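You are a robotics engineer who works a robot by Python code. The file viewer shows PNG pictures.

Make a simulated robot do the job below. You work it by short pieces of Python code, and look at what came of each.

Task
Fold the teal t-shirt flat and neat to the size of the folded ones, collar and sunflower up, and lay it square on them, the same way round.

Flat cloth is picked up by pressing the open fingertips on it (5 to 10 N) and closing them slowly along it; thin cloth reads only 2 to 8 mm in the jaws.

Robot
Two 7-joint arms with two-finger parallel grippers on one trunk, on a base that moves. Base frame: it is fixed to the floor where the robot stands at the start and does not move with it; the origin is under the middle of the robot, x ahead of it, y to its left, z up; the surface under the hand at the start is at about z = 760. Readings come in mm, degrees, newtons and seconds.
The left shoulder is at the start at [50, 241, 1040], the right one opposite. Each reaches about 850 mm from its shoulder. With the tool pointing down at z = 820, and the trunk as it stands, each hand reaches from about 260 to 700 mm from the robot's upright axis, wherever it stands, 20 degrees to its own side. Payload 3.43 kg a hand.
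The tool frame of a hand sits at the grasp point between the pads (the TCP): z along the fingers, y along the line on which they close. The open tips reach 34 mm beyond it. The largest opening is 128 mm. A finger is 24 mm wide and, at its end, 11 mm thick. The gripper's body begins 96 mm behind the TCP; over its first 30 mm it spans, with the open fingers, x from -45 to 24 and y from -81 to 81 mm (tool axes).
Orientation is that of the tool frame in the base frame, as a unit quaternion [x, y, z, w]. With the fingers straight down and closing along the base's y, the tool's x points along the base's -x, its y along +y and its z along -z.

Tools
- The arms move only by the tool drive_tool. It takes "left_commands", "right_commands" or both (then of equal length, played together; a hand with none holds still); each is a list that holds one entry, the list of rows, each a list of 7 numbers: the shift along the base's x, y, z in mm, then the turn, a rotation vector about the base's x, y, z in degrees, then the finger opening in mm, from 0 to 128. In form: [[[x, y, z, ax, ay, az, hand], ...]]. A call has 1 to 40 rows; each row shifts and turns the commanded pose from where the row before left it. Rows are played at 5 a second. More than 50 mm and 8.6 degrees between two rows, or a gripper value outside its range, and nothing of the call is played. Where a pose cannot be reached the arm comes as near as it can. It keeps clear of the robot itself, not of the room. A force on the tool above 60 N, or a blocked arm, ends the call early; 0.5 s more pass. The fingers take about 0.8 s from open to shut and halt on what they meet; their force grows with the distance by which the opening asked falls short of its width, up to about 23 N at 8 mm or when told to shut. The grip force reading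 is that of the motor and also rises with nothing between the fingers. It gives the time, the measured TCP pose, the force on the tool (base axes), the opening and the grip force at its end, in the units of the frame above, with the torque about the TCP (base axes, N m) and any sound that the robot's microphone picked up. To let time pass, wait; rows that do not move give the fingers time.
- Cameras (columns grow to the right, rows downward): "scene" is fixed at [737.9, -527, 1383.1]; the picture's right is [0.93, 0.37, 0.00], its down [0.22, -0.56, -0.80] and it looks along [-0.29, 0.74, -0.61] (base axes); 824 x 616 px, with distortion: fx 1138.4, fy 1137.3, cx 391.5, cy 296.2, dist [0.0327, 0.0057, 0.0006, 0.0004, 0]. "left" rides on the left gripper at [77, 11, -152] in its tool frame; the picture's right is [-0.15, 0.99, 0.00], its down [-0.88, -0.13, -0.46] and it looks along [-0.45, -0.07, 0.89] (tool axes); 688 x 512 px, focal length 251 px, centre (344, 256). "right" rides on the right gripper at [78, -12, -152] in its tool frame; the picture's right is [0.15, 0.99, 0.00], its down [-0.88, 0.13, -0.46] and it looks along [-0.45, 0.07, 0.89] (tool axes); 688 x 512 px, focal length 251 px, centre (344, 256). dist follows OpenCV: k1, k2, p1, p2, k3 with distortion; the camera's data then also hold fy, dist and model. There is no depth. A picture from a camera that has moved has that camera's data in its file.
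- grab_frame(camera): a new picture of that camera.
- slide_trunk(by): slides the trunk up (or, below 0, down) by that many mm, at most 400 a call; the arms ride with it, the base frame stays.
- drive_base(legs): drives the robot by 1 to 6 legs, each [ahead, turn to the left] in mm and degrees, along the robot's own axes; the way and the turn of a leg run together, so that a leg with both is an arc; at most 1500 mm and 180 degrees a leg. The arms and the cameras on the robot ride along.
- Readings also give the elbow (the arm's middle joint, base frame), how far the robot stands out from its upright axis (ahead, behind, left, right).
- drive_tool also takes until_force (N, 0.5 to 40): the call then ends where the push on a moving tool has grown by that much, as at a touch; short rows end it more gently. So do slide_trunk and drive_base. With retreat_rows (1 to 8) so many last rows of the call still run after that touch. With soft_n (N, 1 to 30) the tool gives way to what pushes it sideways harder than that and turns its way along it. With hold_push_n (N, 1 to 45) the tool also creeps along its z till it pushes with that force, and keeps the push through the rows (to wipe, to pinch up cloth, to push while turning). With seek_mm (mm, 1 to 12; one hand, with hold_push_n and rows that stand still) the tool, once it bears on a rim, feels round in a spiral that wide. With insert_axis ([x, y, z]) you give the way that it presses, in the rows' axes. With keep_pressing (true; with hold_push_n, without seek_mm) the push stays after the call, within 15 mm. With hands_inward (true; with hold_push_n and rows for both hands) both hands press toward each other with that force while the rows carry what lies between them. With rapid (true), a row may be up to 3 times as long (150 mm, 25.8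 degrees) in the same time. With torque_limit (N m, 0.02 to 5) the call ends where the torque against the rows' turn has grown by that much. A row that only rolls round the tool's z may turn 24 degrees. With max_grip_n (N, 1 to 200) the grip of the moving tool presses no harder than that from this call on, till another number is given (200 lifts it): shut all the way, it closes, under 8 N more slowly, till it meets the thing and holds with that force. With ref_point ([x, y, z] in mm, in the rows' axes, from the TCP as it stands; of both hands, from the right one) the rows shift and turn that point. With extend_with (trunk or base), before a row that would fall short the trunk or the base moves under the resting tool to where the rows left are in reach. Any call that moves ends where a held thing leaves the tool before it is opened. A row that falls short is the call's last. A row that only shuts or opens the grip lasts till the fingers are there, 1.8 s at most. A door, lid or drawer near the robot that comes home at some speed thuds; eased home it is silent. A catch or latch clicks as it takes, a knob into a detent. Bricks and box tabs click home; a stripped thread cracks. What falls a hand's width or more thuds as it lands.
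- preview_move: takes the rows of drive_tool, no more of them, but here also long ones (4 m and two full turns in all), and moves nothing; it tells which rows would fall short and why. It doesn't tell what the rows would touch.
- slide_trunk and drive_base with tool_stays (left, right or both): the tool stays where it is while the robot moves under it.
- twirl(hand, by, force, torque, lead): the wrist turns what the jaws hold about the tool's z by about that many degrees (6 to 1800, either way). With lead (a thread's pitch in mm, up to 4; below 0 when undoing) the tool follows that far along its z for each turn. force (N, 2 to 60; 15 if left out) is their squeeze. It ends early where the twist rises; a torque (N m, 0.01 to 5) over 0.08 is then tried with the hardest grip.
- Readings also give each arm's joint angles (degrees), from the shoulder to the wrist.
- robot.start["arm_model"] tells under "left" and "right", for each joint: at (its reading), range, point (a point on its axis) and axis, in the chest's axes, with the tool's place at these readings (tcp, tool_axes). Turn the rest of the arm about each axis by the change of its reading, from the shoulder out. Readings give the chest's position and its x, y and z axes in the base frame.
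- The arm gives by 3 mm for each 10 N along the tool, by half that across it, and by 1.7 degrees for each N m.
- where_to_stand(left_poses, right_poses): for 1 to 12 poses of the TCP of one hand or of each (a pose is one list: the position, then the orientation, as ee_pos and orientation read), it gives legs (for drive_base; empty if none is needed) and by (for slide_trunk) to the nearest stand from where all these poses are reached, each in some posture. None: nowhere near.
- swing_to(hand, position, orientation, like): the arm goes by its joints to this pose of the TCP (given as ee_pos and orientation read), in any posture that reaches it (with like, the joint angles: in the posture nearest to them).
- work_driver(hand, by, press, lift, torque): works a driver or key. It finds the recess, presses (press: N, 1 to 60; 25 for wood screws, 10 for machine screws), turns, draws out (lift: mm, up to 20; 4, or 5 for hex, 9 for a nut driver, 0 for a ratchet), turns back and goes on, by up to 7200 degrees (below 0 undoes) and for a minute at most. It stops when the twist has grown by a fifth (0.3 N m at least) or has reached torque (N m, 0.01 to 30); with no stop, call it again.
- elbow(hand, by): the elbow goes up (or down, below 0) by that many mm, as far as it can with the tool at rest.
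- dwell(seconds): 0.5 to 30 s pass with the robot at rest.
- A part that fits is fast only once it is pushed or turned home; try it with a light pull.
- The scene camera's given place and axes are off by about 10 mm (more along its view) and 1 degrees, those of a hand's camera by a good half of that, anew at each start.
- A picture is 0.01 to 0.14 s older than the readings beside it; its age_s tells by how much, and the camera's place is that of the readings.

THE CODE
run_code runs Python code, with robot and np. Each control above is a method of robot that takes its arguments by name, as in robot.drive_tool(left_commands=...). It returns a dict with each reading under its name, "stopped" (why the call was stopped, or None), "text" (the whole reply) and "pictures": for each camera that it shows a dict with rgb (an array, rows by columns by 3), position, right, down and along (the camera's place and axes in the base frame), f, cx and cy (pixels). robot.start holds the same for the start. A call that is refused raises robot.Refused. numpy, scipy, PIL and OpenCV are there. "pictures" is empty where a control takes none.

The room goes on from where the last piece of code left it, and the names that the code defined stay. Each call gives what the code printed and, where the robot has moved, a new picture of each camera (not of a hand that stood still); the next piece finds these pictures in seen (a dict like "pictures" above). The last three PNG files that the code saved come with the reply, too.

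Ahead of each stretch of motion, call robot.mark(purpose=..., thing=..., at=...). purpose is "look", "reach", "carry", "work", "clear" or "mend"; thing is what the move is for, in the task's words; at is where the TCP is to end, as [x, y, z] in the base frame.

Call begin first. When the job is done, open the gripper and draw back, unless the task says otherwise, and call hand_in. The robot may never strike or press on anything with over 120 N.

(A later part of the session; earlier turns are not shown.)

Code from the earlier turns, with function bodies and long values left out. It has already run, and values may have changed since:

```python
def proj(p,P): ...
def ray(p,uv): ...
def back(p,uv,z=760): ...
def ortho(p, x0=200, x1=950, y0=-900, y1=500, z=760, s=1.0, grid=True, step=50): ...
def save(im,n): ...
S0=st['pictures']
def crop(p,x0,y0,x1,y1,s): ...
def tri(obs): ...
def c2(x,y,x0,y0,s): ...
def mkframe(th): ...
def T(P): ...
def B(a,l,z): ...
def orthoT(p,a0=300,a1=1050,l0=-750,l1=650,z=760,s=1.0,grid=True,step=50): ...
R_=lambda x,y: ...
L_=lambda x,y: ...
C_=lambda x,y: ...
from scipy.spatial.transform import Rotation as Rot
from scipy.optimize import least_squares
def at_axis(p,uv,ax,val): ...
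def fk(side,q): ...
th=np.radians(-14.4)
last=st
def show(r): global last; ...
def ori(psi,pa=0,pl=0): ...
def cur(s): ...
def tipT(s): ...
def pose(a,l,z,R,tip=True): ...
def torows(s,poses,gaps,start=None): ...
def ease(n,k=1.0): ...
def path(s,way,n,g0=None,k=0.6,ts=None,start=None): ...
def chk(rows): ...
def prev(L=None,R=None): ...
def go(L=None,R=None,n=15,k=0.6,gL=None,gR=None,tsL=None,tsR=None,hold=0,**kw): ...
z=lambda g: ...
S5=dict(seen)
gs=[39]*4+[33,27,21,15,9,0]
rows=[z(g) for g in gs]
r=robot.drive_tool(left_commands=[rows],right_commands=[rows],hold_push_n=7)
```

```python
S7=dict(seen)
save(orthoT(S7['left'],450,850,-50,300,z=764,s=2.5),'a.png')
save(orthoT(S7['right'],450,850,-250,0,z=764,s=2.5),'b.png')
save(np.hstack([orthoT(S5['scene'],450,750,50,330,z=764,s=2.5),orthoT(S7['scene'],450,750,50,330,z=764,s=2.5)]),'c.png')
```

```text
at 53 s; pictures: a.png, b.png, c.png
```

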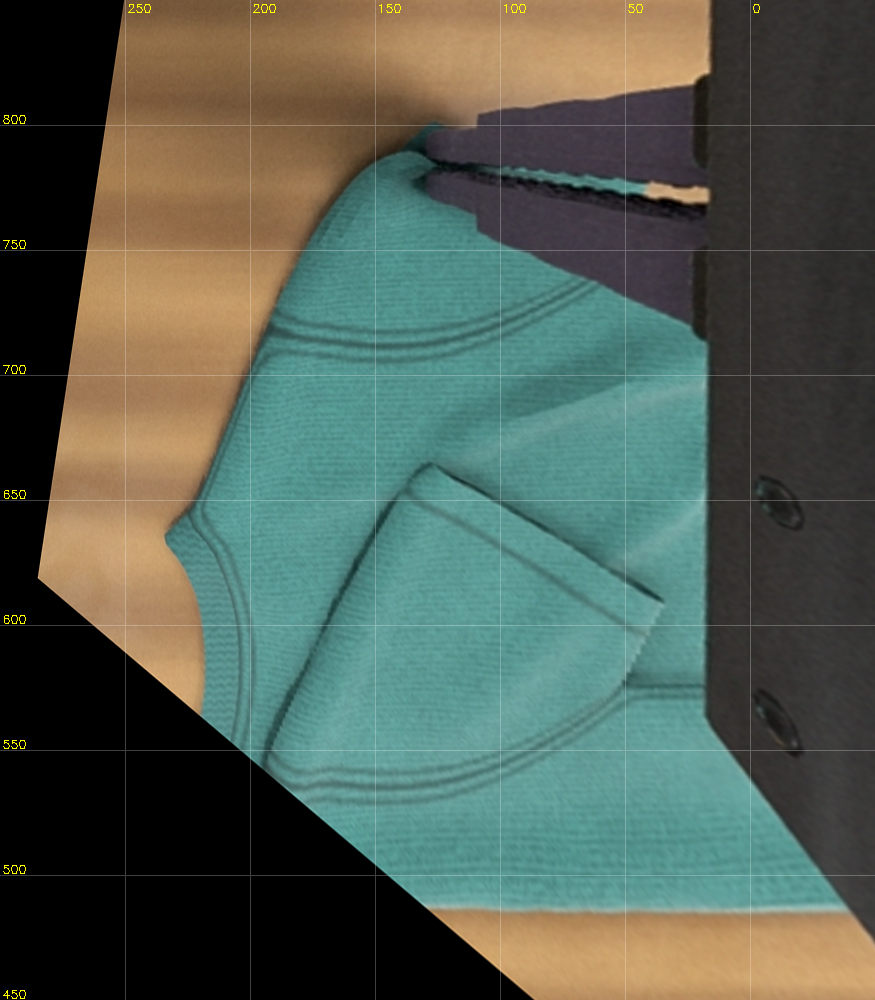

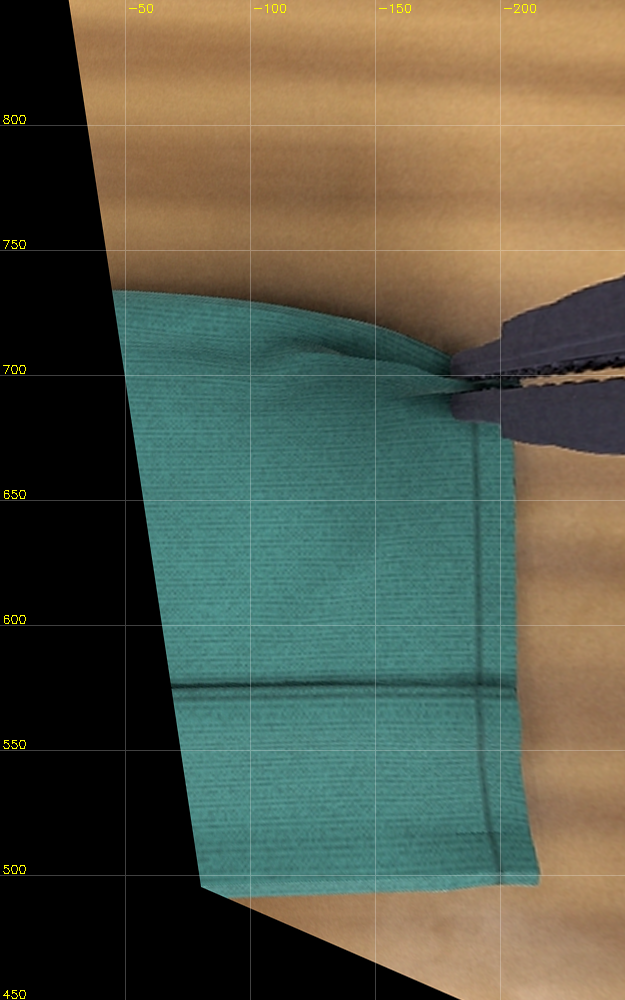

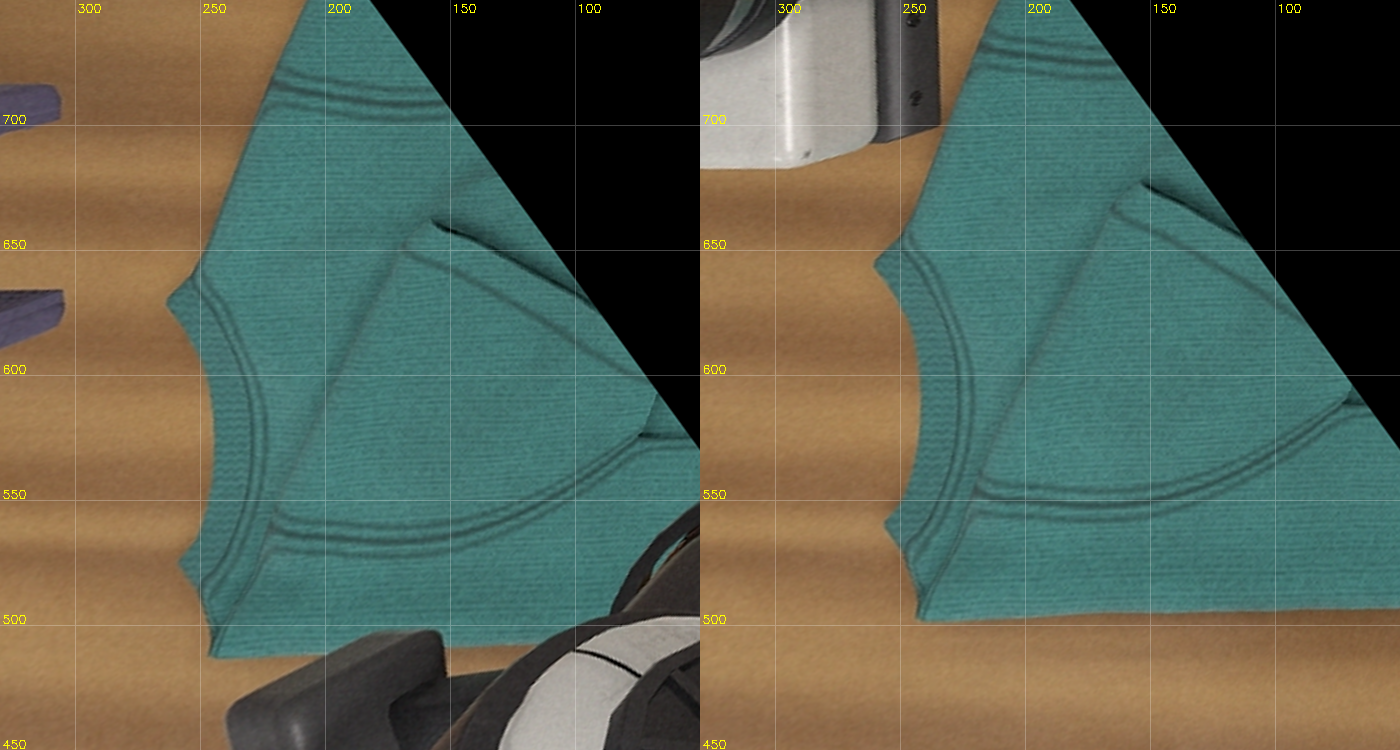

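```python
robot.mark(purpose='work',thing='teal t-shirt',at=B(552,118,808).tolist())
ts=[0,.2,.48,.78,1]
r=go(L=[(762,118,812,ori(90,2),0),(682,118,856,ori(90,8),0),(598,118,832,ori(90,15),0),(562,118,778,ori(90,19),0)],
     R=[(696,-192,779,ori(90,3),0),(682,-192,794,ori(90,12),0),(664,-192,790,ori(90,22),0),(654,-192,776,ori(90,28),0)],n=20,k=0.6,tsL=ts,tsR=ts)
print(tipT('left'),tipT('right'))
```

```text
left max step (np.float64(24.1), np.float64(1.6))
right max step (np.float64(6.1), np.float64(2.2))
stopped: None t 57.7
left T [550.6 117.9 806.6] z [ 0.32 -0.   -0.95] x [ 0.  1. -0.] F [ 0.4 -1.5  2.8] gap 4.0 gf 22.9 q [102.3, 44.1, -104.9, 137.3, 72.4, -80.3, 5.5] elb [ 466.  414. 1085.]
right T [ 637.7 -192.2  804.2] z [ 0.46  0.   -0.89] x [-0.  1. -0.] F [-1.1  0.   2.6] gap 3.6 gf 22.5 q [116.0, 40.1, -124.6, 127.1, -114.4, 63.0, 3.1] elb [ 459. -457. 1138.]
chest [ 182.5  -27.8 1040. ] base [171.2, -73.3, -14.6]
[561.53222396 117.81959791 774.41581871] [ 653.46362344 -192.21664307  774.05224438]
at 58 s; pictures: scene, right, left
```

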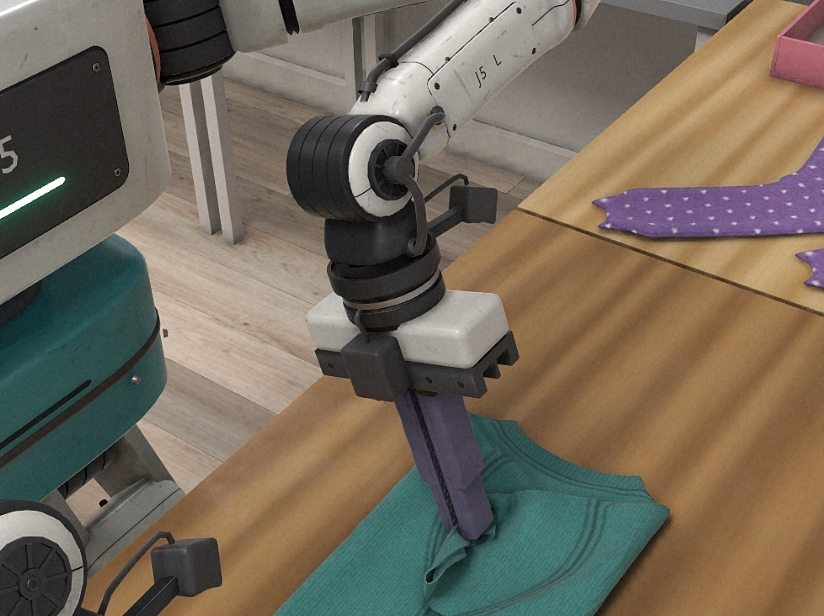

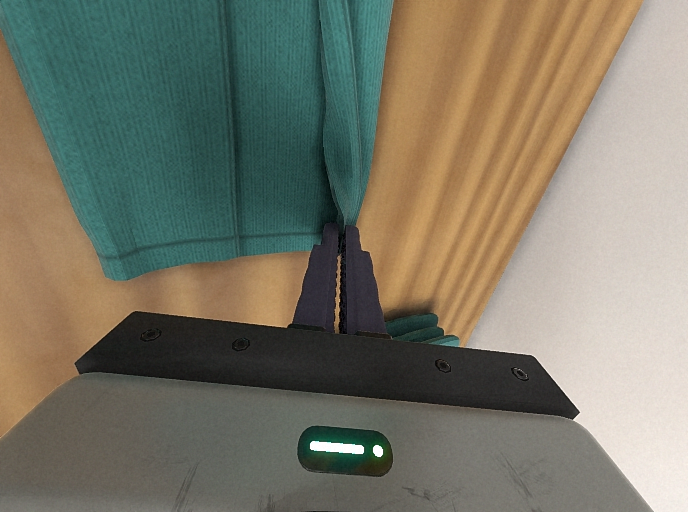

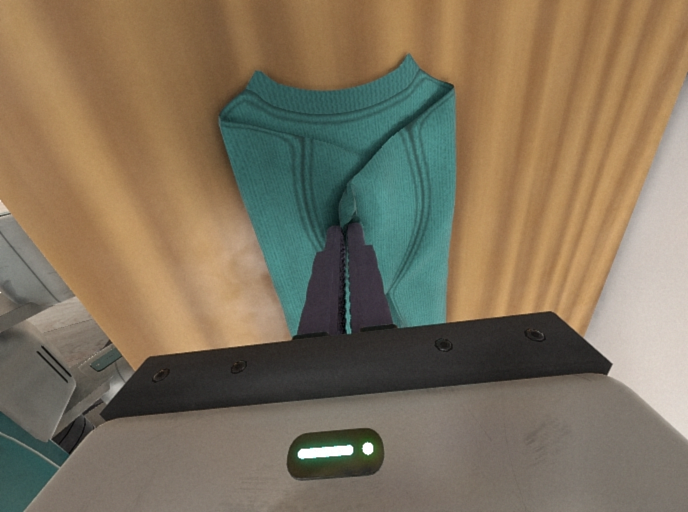

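```python
S8=dict(seen)
save(orthoT(S8['left'],450,750,0,280,z=767,s=3),'a.png')
save(orthoT(S8['right'],450,750,-250,0,z=767,s=3),'b.png')
save(crop(S8['scene'],340,400,700,616,3.2),'c.png')
```

```text
at 58 s; pictures: a.png, b.png, c.png
```

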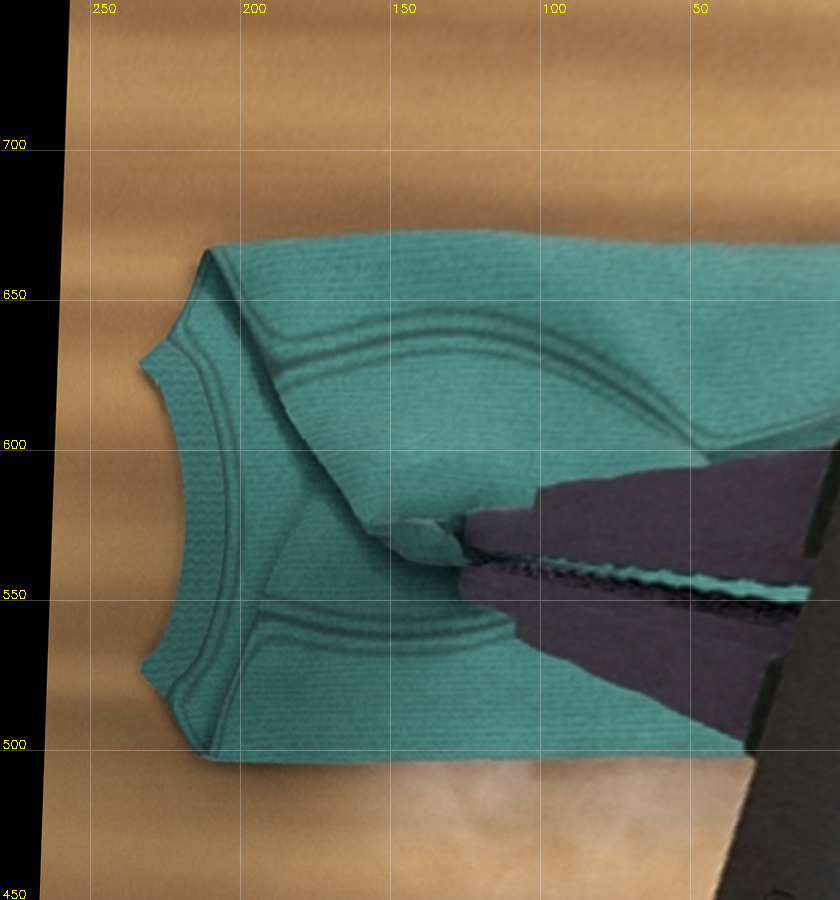

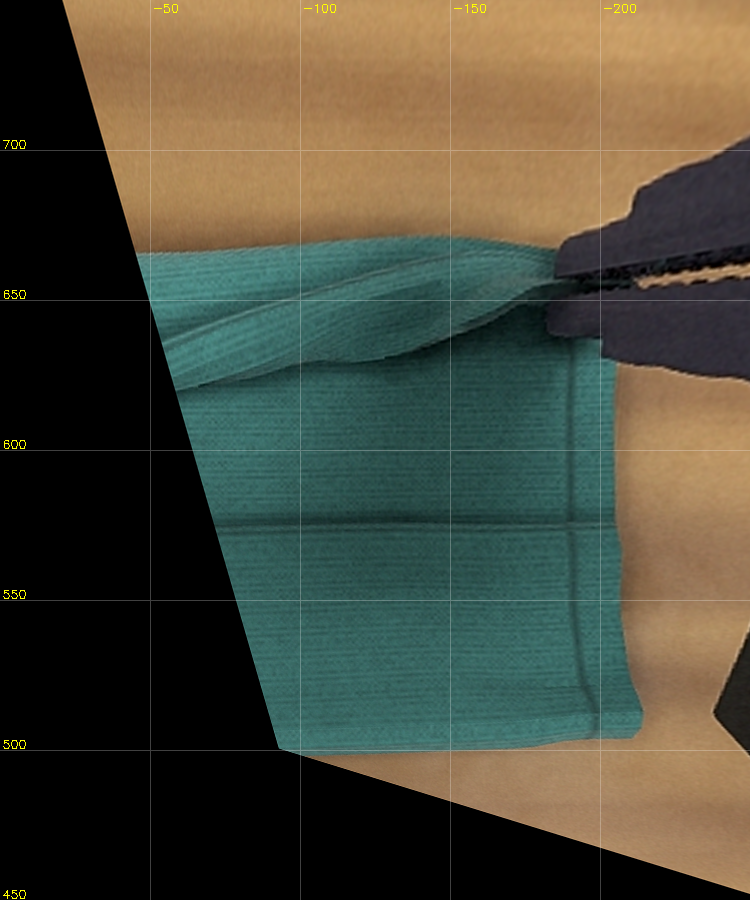

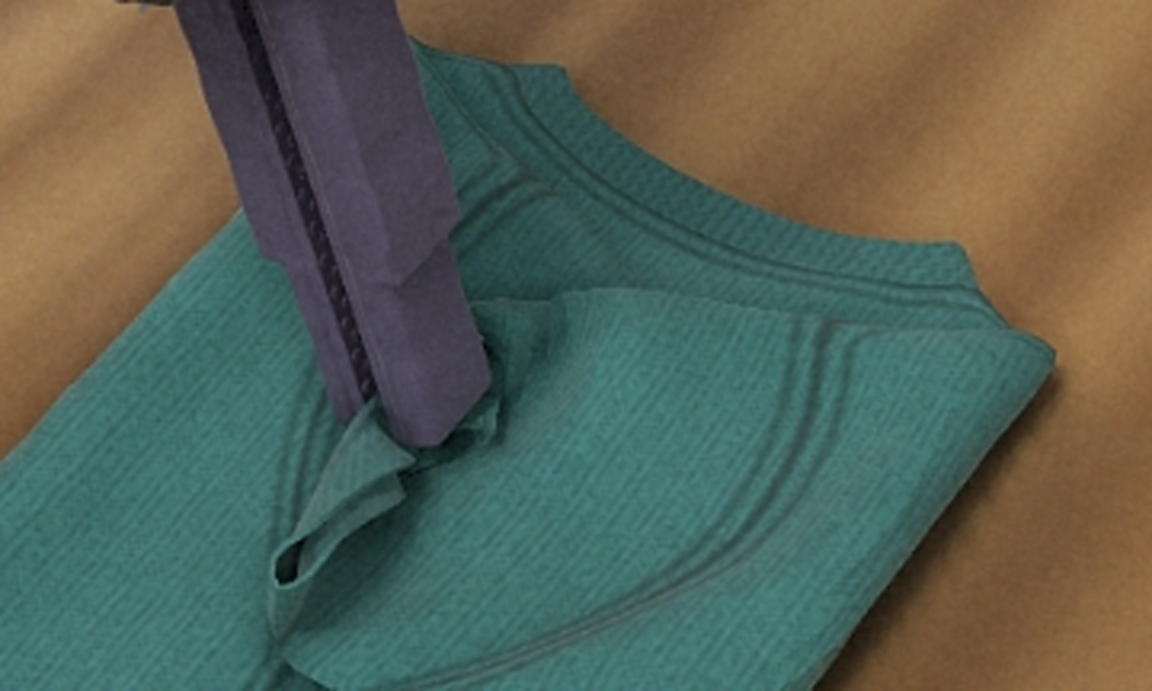

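```python
robot.mark(purpose='clear',thing='teal t-shirt',at=B(510,118,860).tolist())
ts=[0,.2,.45,.72,1]
r=go(L=[(556,118,780,ori(90,13),30),(541,118,781,ori(90,5),54),(512,118,783,ori(90,0),54),(508,118,835,ori(90,0),54)],
     R=[(648,-192,779,ori(90,19),30),(632,-192,779,ori(90,7),54),(600,-192,780,ori(90,2),54),(592,-192,830,ori(90,0),54)],n=14,k=0,gL=10,gR=10,tsL=ts,tsR=ts)
```

```text
left max step (np.float64(19.2), np.float64(2.3))
right max step (np.float64(18.6), np.float64(3.4))
stopped: None t 61.3
left T [507.9 117.7 868.1] z [-0.    0.01 -1.  ] x [0.   1.   0.01] F [ 0.4 -0.9 -0.2] gap 54.7 gf 0.0 q [109.3, 43.9, -96.5, 129.2, 105.1, -87.0, -5.9] elb [ 459.  413. 1116.]
right T [ 591.9 -192.6  863.7] z [ 0.01  0.   -1.  ] x [-0.  1.  0.] F [-0.5  0.1 -0.7] gap 54.7 gf 0.0 q [120.5, 39.6, -115.4, 112.8, -70.4, 76.8, -24.4] elb [ 451. -453. 1160.]
chest [ 182.7  -27.8 1039.8] base [171.2, -73.4, -14.6]
at 61 s; pictures: scene, right, left
```

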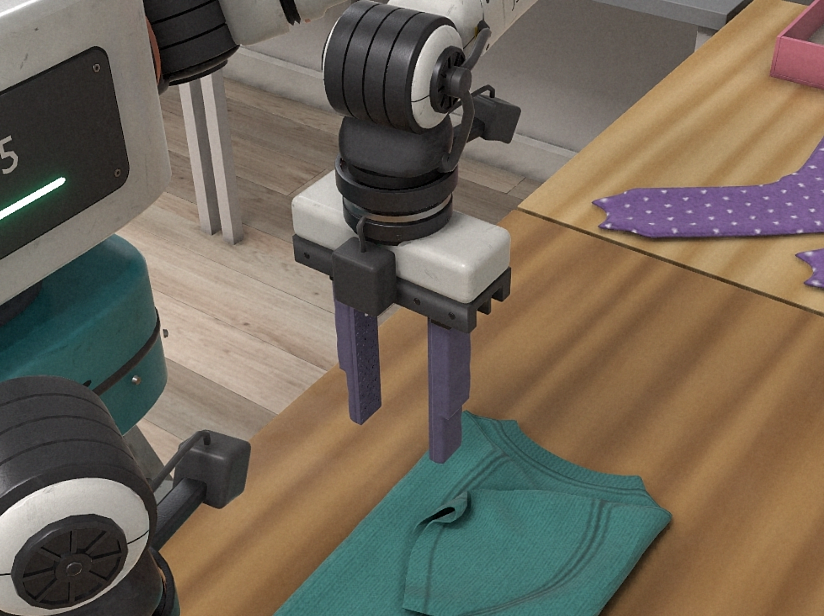

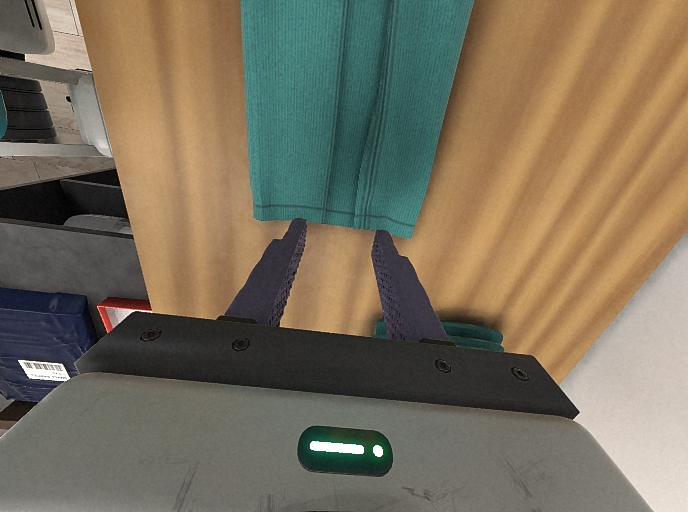

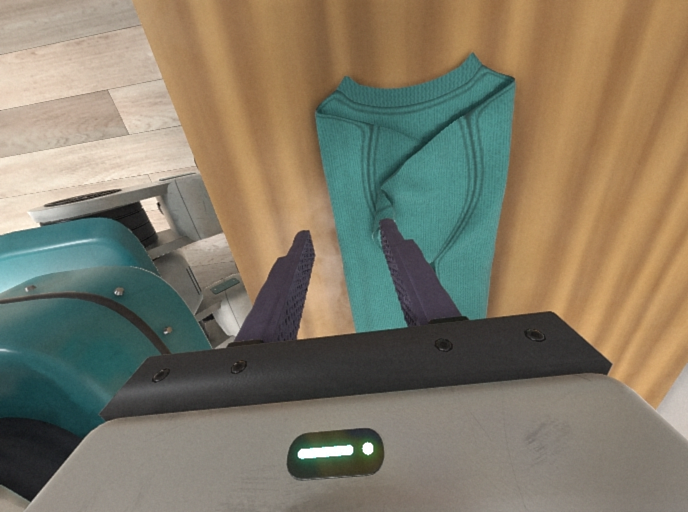

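```python
S9=dict(seen)
save(orthoT(S9['left'],450,750,-60,280,z=767,s=3),'a.png')
save(orthoT(S9['right'],450,750,-250,0,z=767,s=3),'b.png')
save(crop(S9['scene'],370,450,560,616,6),'c.png')
```

```text
at 61 s; pictures: a.png, b.png, c.png
```

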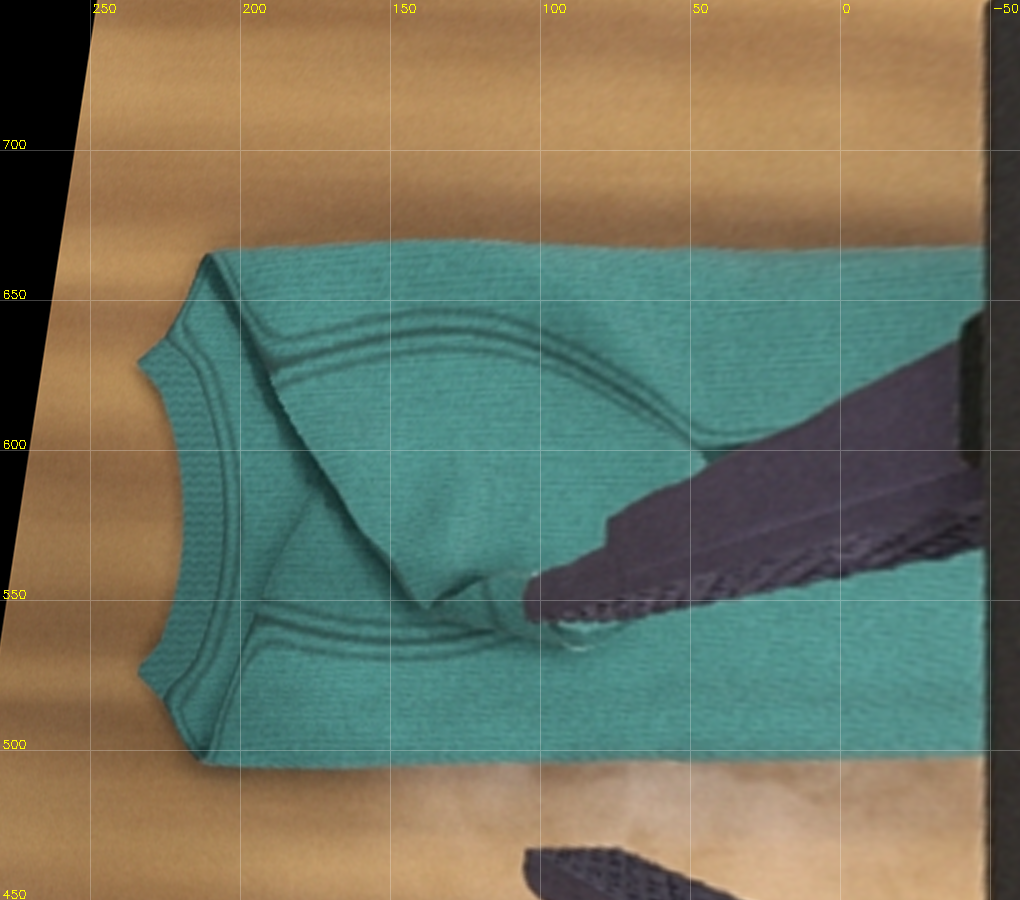

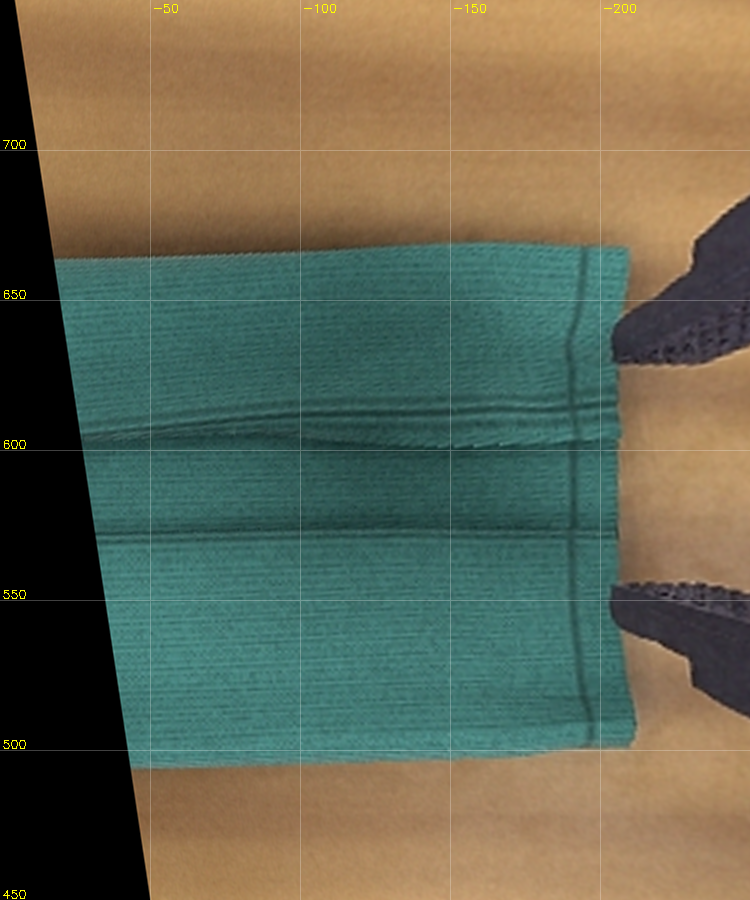

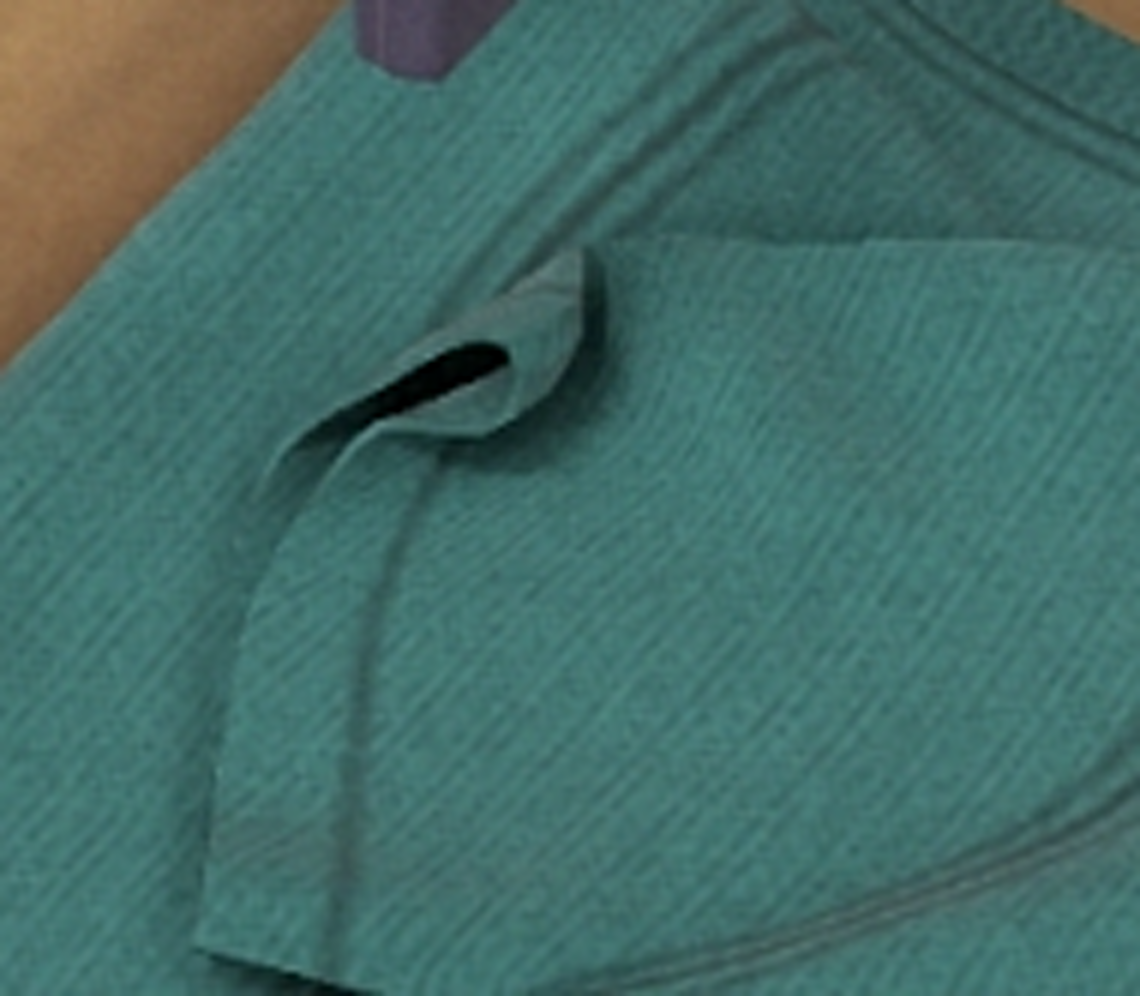

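```python
# scene pixels (from the enlarged start picture) and their places measured by the left hand camera
cs=lambda x,y:c2(x,y,420,270,3)
obs=[(cs(915,567),B(675.5,285.5,762)),(cs(945,187),B(623,429,762)),(cs(103,133),B(418,315,762)),(cs(95,380),B(471,227,763)),(cs(237,405),B(511.5,245,762)),
     ((517,208.5),B(375,497,760)),((592.5,203),B(456,508,763))]
def adj(p,x):
    q=dict(p); R=Rot.from_rotvec(np.radians(x[:3]))
    for k in ('right','down','along'): q[k]=R.apply(np.array(p[k],float))
    q['position']=np.array(p['position'])+x[3:6]; return q
def res(x):
    q=adj(S0['scene'],x)
    return np.r_[np.concatenate([(proj(q,P)-np.array(uv))/2 for uv,P in obs]),x[:3]/1.0,x[3:]/10]
sol=least_squares(res,np.zeros(6)); print(sol.x.round(2),res(sol.x).round(1)); XS=sol.x
sc=adj(S9['scene'],XS)
save(crop(S9['left'],350,170,430,260,12),'a.png')
save(orthoT(sc,480,680,20,240,z=770,s=5,step=20),'b.png')
save(orthoT(S9['left'],480,680,20,240,z=770,s=5,step=20),'c.png')
```

```text
[ -1.99   1.2   -0.62 -14.29  14.61   3.45] [ 0.  -0.2 -0.8 -2.6 -1.2 -0.1 -2.1 -0.1  2.3 -0.5 -0.2 -4.   2.2  7.6
 -2.   1.2 -0.6 -1.4  1.5  0.3]
at 61 s; pictures: a.png, b.png, c.png
```

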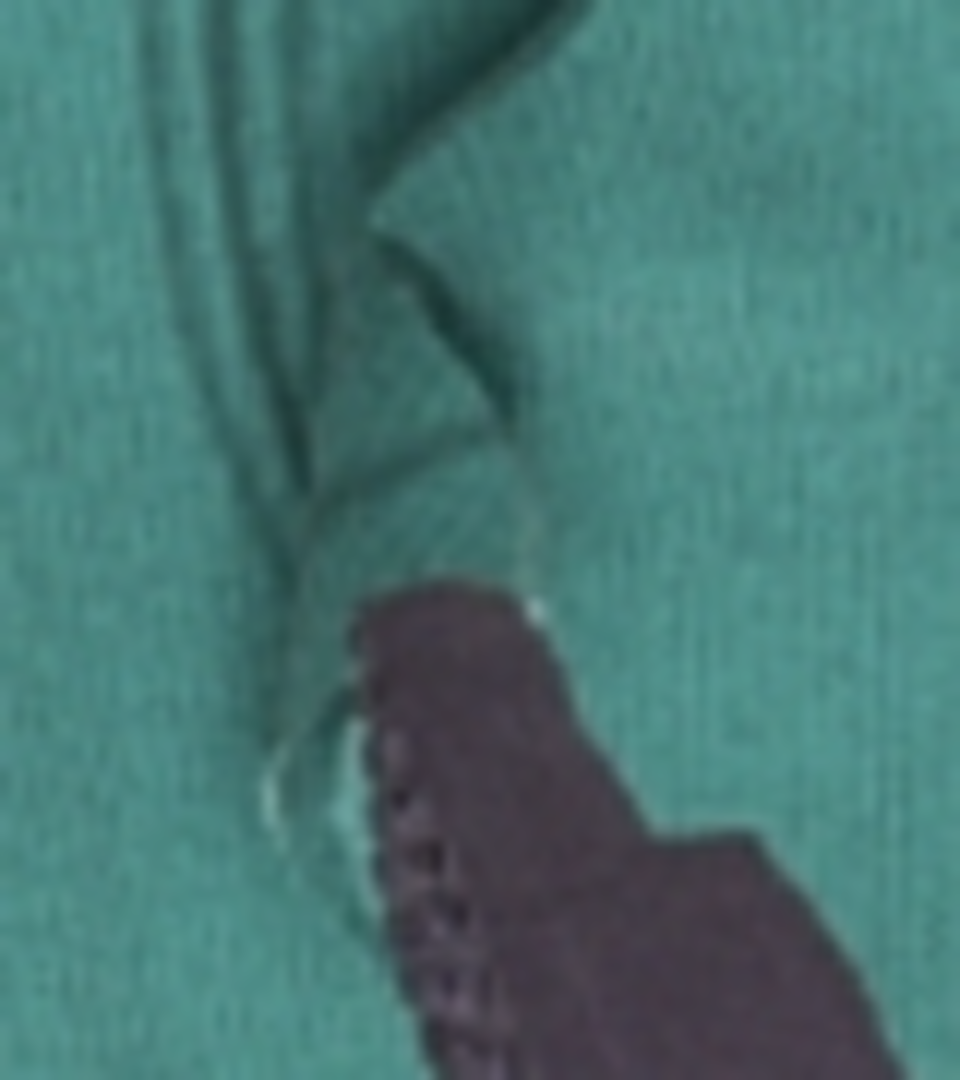

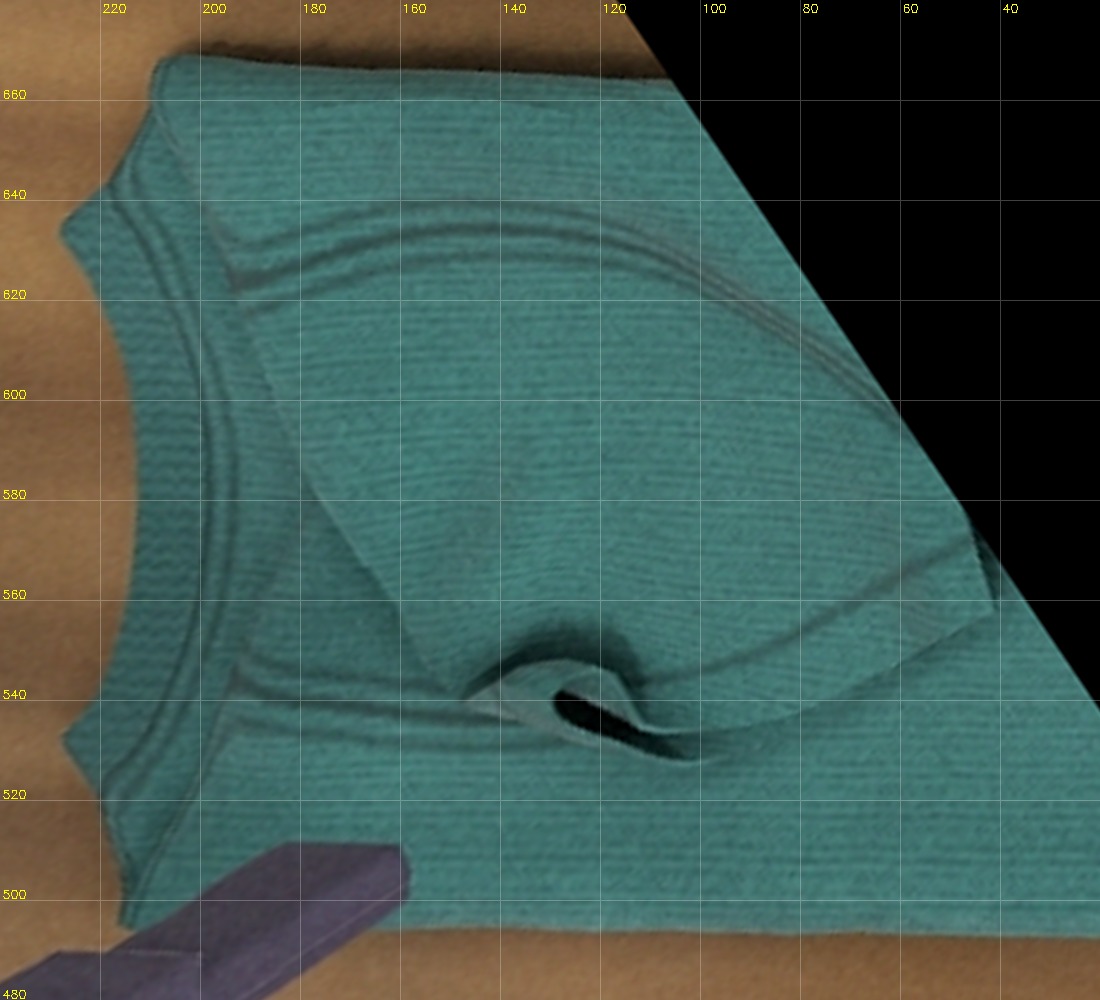

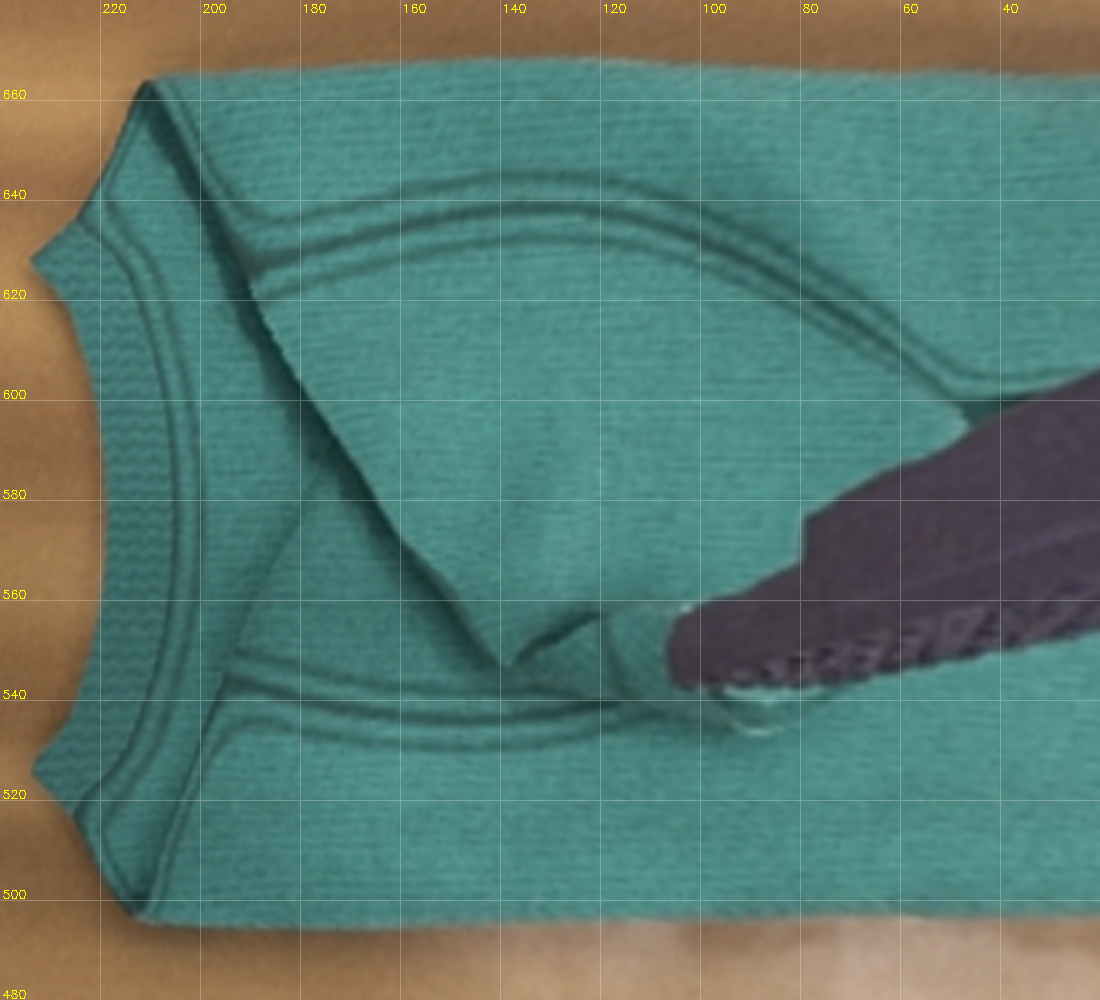

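```python
robot.mark(purpose='mend',thing='teal t-shirt sleeve',at=B(478,117,812).tolist())
o=ori(90,-6)
r=go(L=[(539,110,803,o,54),(544,108,780,o,54),(536,109,778.5,o,54),(508,113,778,o,54),(479,117,778,o,54),(474,117,790,o,54),(480,112,835,ori(90,-3),54)],n=20,k=0.2,tsL=[0,.17,.32,.4,.6,.8,.87,1])
```

```text
left max step (np.float64(18.1), np.float64(1.6))
stopped: None t 65.7
left T [481.8 112.8 869.1] z [-0.05  0.   -1.  ] x [-0.  1.  0.] F [ 1.7  0.1 -1.7] gap 54.7 gf 0.0 q [109.4, 43.4, -95.5, 131.5, 108.8, -86.9, -2.9] elb [ 460.  411. 1117.]
right T [ 591.8 -192.7  863.5] z [ 0.01  0.   -1.  ] x [-0.  1.  0.] F [-0.9  0.2 -0.4] gap 54.7 gf 0.2 q [120.6, 39.5, -115.3, 112.7, -70.4, 76.9, -24.4] elb [ 451. -453. 1159.]
chest [ 182.6  -27.9 1039. ] base [171.2, -73.3, -14.6]
at 66 s; pictures: scene, left
```

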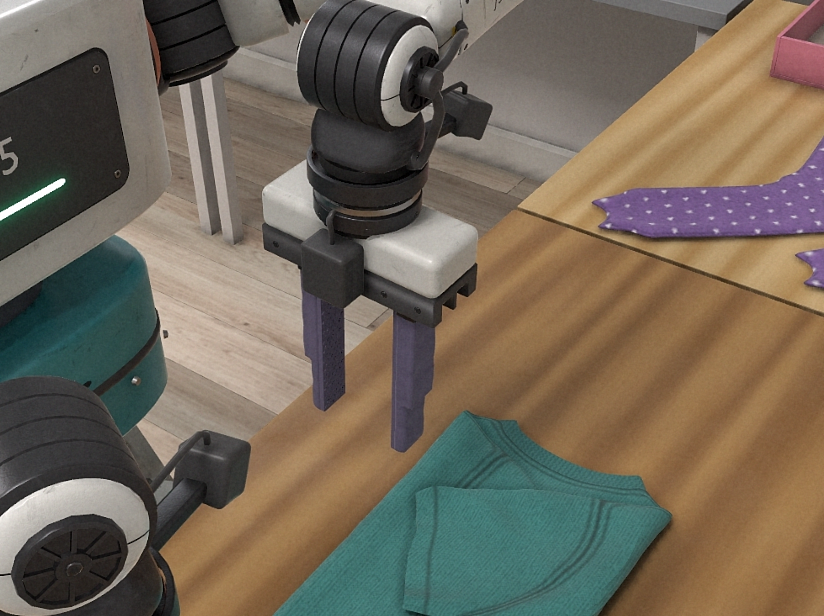

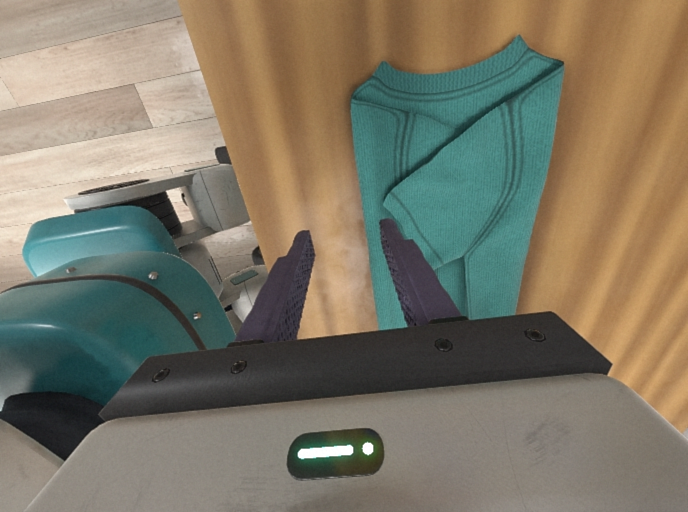

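```python
S10=dict(seen)
save(orthoT(S10['left'],450,750,-60,280,z=770,s=3),'a.png')
Lw=[(600,-20,880,ori(45),38),(657,-150,850,ori(0),38),(655,-182,766,ori(0),38),(655,-150,830,ori(0),0),(655,-30,890,ori(0),0),(655,90,850,ori(0,0,-8),0),(655,150,785,ori(0,0,-15),0),(655,205,785,ori(0,0,0),50),(655,100,860,ori(0,0,0),50),(655,0,770,ori(0,12,10),34)]
Rw=[(540,-215,860,ori(135),38),(513,-195,840,ori(180),38),(515,-182,766,ori(180),38),(515,-150,830,ori(180,2),0),(515,-30,890,ori(180,5),0),(515,90,850,ori(180,8,-8),0),(515,150,785,ori(180,8,-15),0),(515,205,785,ori(180,8,0),50),(515,100,860,ori(180,8,0),50),(515,0,770,ori(180,12,10),34)]
r=prev(Lw,Rw)
```

```text
left hand would fall short: row 3 (row 3: the arm would meet the robot's body; short by 38.0 mm and 0.0 degrees; another posture of the arm reaches the last pose; with extend_with the robot looks for a place from which the rows are in reach)
right hand would fall short: row 7, 8, 9 (row 7: the arm would meet the robot's body; short by 80.0 mm and 6.0 degrees; another posture of the arm reaches the last pose; with extend_with the robot looks for a place from which the rows are in reach)
at 66 s; pictures: scene, a.png
```

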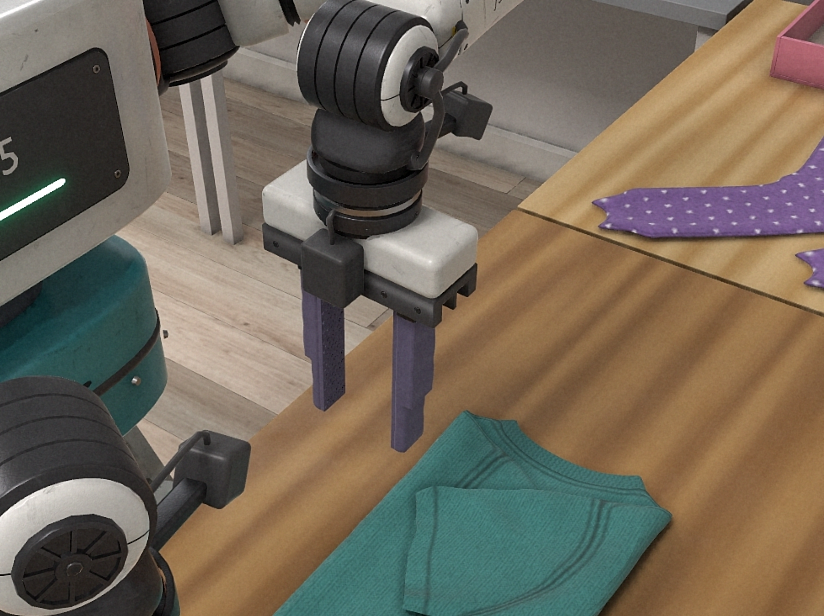

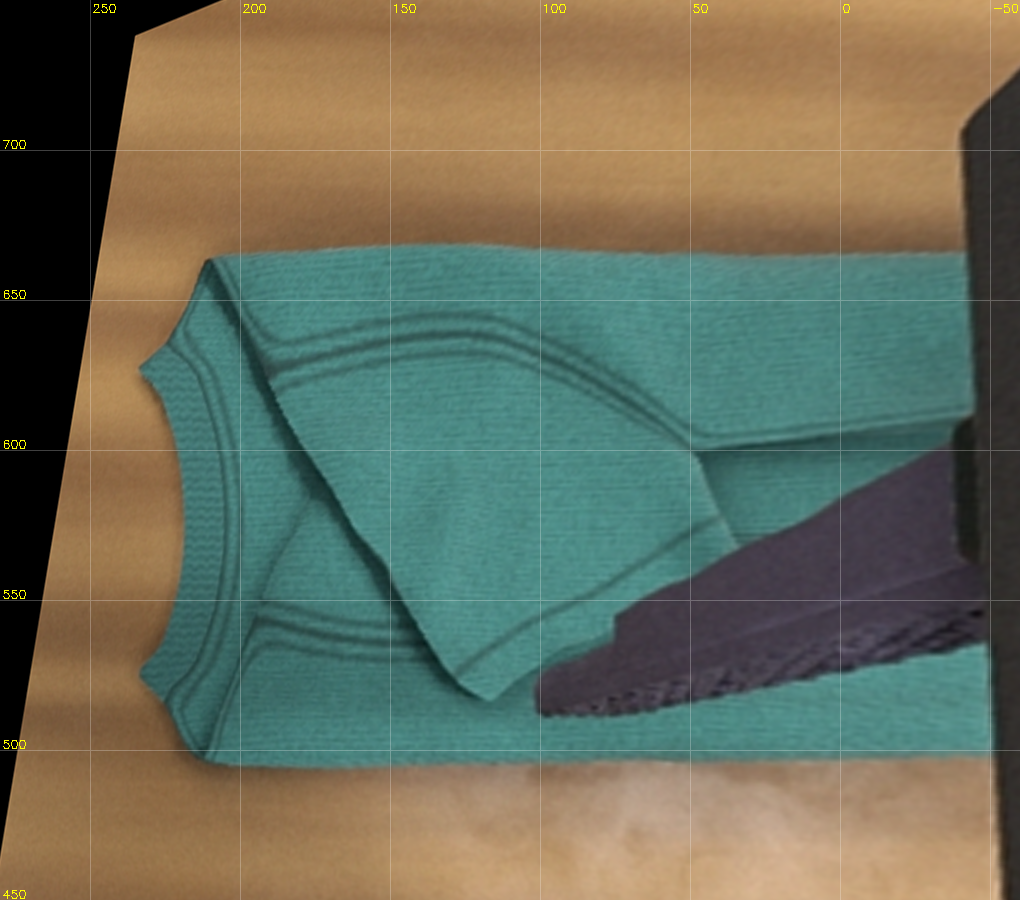

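```python
def pv(L=None,R=None):
    kw={}
    for s,w in (('left',L),('right',R)):
        if w: kw[s+'_commands']=[torows(s,[pose(*x[:4]) for x in w],[x[4] for x in w])]
    return robot.preview_move(**kw)
r=pv(Lw[:3],Rw[:3]); print(r.keys()); print(r['text'])
for pa in (0,5,10,15,20):
  for pl in (0,-10):
    L=[(600,-20,880,ori(45),38),(657,-150,850,ori(0,0,pl),38),(655,-182,766,ori(0,0,pl),38)]
    R=[(540,-215,860,ori(135,pa),38),(513,-195,840,ori(180,pa),38),(515,-182,766,ori(180,pa),38)]
    print(pa,pl,pv(L,R)['text'][:230])
# right far away
R=[(540,-300,860,ori(135),38),(513,-400,860,ori(180),38),(515,-450,860,ori(180),38)]
print('right away',pv(Lw[:3],R)['text'][:230])
L=[(600,300,900,ori(90),38),(650,450,900,ori(90),38),(650,520,900,ori(90),38)]+[(650,520,900,ori(90),38)]*7
print('left away',pv(L,Rw)['text'][:330])
```

```text
dict_keys(['stopped', 'text', 'left hand would fall short', 'pictures'])
left hand would fall short: row 3 (row 3: the arm would meet the robot's body; short by 38.0 mm and 0.0 degrees; no clear posture reaches the last pose from here; it does with the base 200.0 mm ahead and 0.0 to the left; it does with the tool turned by [-15.0, 4.0, 0.0] degrees about the base axes; with extend_with the robot looks for a place from which the rows are in reach)
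0 0 left hand would fall short: row 3 (row 3: the arm would meet the robot's body; short by 38.0 mm and 0.0 degrees; no clear posture reaches the last pose from here; it does with the base 200.0 mm ahead and 0.0 to the left; it does w
0 -10 every row is in reach
5 0 left hand would fall short: row 3 (row 3: the arm would meet the robot's body; short by 38.0 mm and 0.0 degrees; no clear posture reaches the last pose from here; it does with the base 200.0 mm ahead and 0.0 to the left; it does w
5 -10 every row is in reach
10 0 left hand would fall short: row 3 (row 3: the arm would meet the robot's body; short by 38.0 mm and 0.0 degrees; no clear posture reaches the last pose from here; it does with the base 200.0 mm ahead and 0.0 to the left; it does w
10 -10 every row is in reach
15 0 left hand would fall short: row 3 (row 3: the arm would meet the robot's body; short by 38.0 mm and 0.0 degrees; no clear posture reaches the last pose from here; it does with the base 200.0 mm ahead and 0.0 to the left; it does w
15 -10 every row is in reach
20 0 left hand would fall short: row 3 (row 3: the arm would meet the robot's body; short by 38.0 mm and 0.0 degrees; no clear posture reaches the last pose from here; it does with the base 200.0 mm ahead and 0.0 to the left; it does w
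20 -10 right hand would fall short: row 2, 3 (row 2: joint 4 at its end (1 is at the shoulder); short by 24.0 mm and 27.0 degrees; the last pose is in reach with the trunk moved by 100.0 mm; with extend_with the robot looks for a place f
right away left hand would fall short: row 3 (row 3: the arm would meet the robot's body; short by 38.0 mm and 0.0 degrees; no clear posture reaches the last pose from here; it does with the base 200.0 mm ahead and 0.0 to the left; it does w
left away right hand would fall short: row 7, 8, 9 (row 7: the arm would meet the robot's body; short by 80.0 mm and 6.0 degrees; another posture of the arm reaches the last pose; with extend_with the robot looks for a place from which the rows are in reach)
at 66 s; pictures: scene
```

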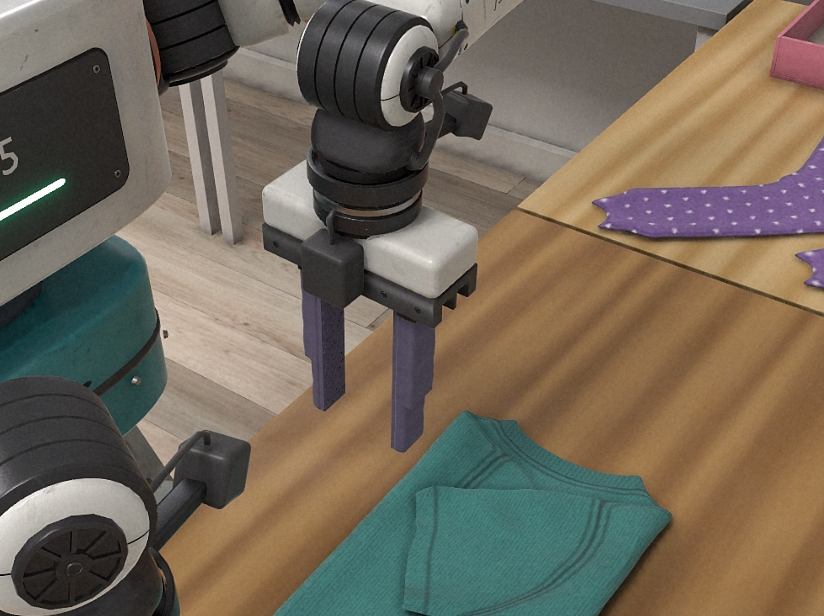

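```python
def base_c(): b=last['robot x, y, heading']; return np.array([b[0],b[1],0.])
def phi_now(): return np.degrees(th)-last['robot x, y, heading'][2]
def virt(x,phi):
    Rz=Rot.from_rotvec([0,0,np.radians(phi-phi_now())]); c=base_c()
    P=T(Rz.apply(B(*x[:3])-c)+c); return (*P,Rz*x[3],x[4])
def pvv(L,R,phis):
    if np.isscalar(phis): phis=[phis]*len(L)
    t=pv([virt(x,p) for x,p in zip(L,phis)],[virt(x,p) for x,p in zip(R,phis)])['text']
    return '\n'.join(s[:170] for s in t.split('\n'))
for p0 in (6,8,10,12):
    print('start',p0,pvv(Lw[:3]+[(655,-192,766,ori(0),38)],Rw[:3]+[(515,-192,766,ori(180),38)],p0))
Le=[(600,0,880,ori(45),38),(655,-30,880,ori(0),0),(655,90,850,ori(0,0,-8),0),(655,150,785,ori(0,0,-12),0),(655,205,785,ori(0,0,6),50),(655,100,860,ori(0,0,0),50),(655,-10,770,ori(0,12,8),34)]
Re=[(540,-150,860,ori(135),38),(515,-30,880,ori(180,0),0),(515,90,850,ori(180,0,-8),0),(515,150,785,ori(180,0,-12),0),(515,205,785,ori(180,0,6),50),(515,100,860,ori(180,0,0),50),(515,-10,770,ori(180,12,8),34)]
for p1 in (0,-4,-8,-12,-16):
    print('end',p1,pvv(Le,Re,p1))
sc=adj(S10['scene'],XS)
for o in [[(S10['left'],(153,275)),(sc,(165,332))],[(S10['left'],(197,315)),(sc,(135,380))]]:
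    X,e=tri(o); print(T(X).round(),e)
save(crop(S10['left'],0,120,330,400,4),'a.png'); save(crop(S10['scene'],0,200,260,500,4),'b.png')
```

```text
start 6 every row is in reach
start 8 every row is in reach
start 10 every row is in reach
start 12 every row is in reach
end 0 right hand would fall short: row 4, 5, 6 (row 4: the arm would meet the robot's body; short by 86.0 mm and 4.0 degrees; another posture of the arm reaches the last pose; 
end -4 right hand would fall short: row 4, 5 (row 4: the arm would meet the robot's body; short by 45.0 mm and 2.0 degrees; another posture of the arm reaches the last pose; wit
end -8 right hand would fall short: row 4, 5 (row 4: the arm would meet the robot's body; short by 34.0 mm and 2.0 degrees; another posture of the arm reaches the last pose; wit
end -12 every row is in reach
end -16 every row is in reach
[305. 100. 841.] [array([-1.9,  0.6]), array([1. , 1.5])]
[324.  51. 840.] [array([-2.3,  1.1]), array([1.8, 2.3])]
at 66 s; pictures: scene, a.png, b.png
```

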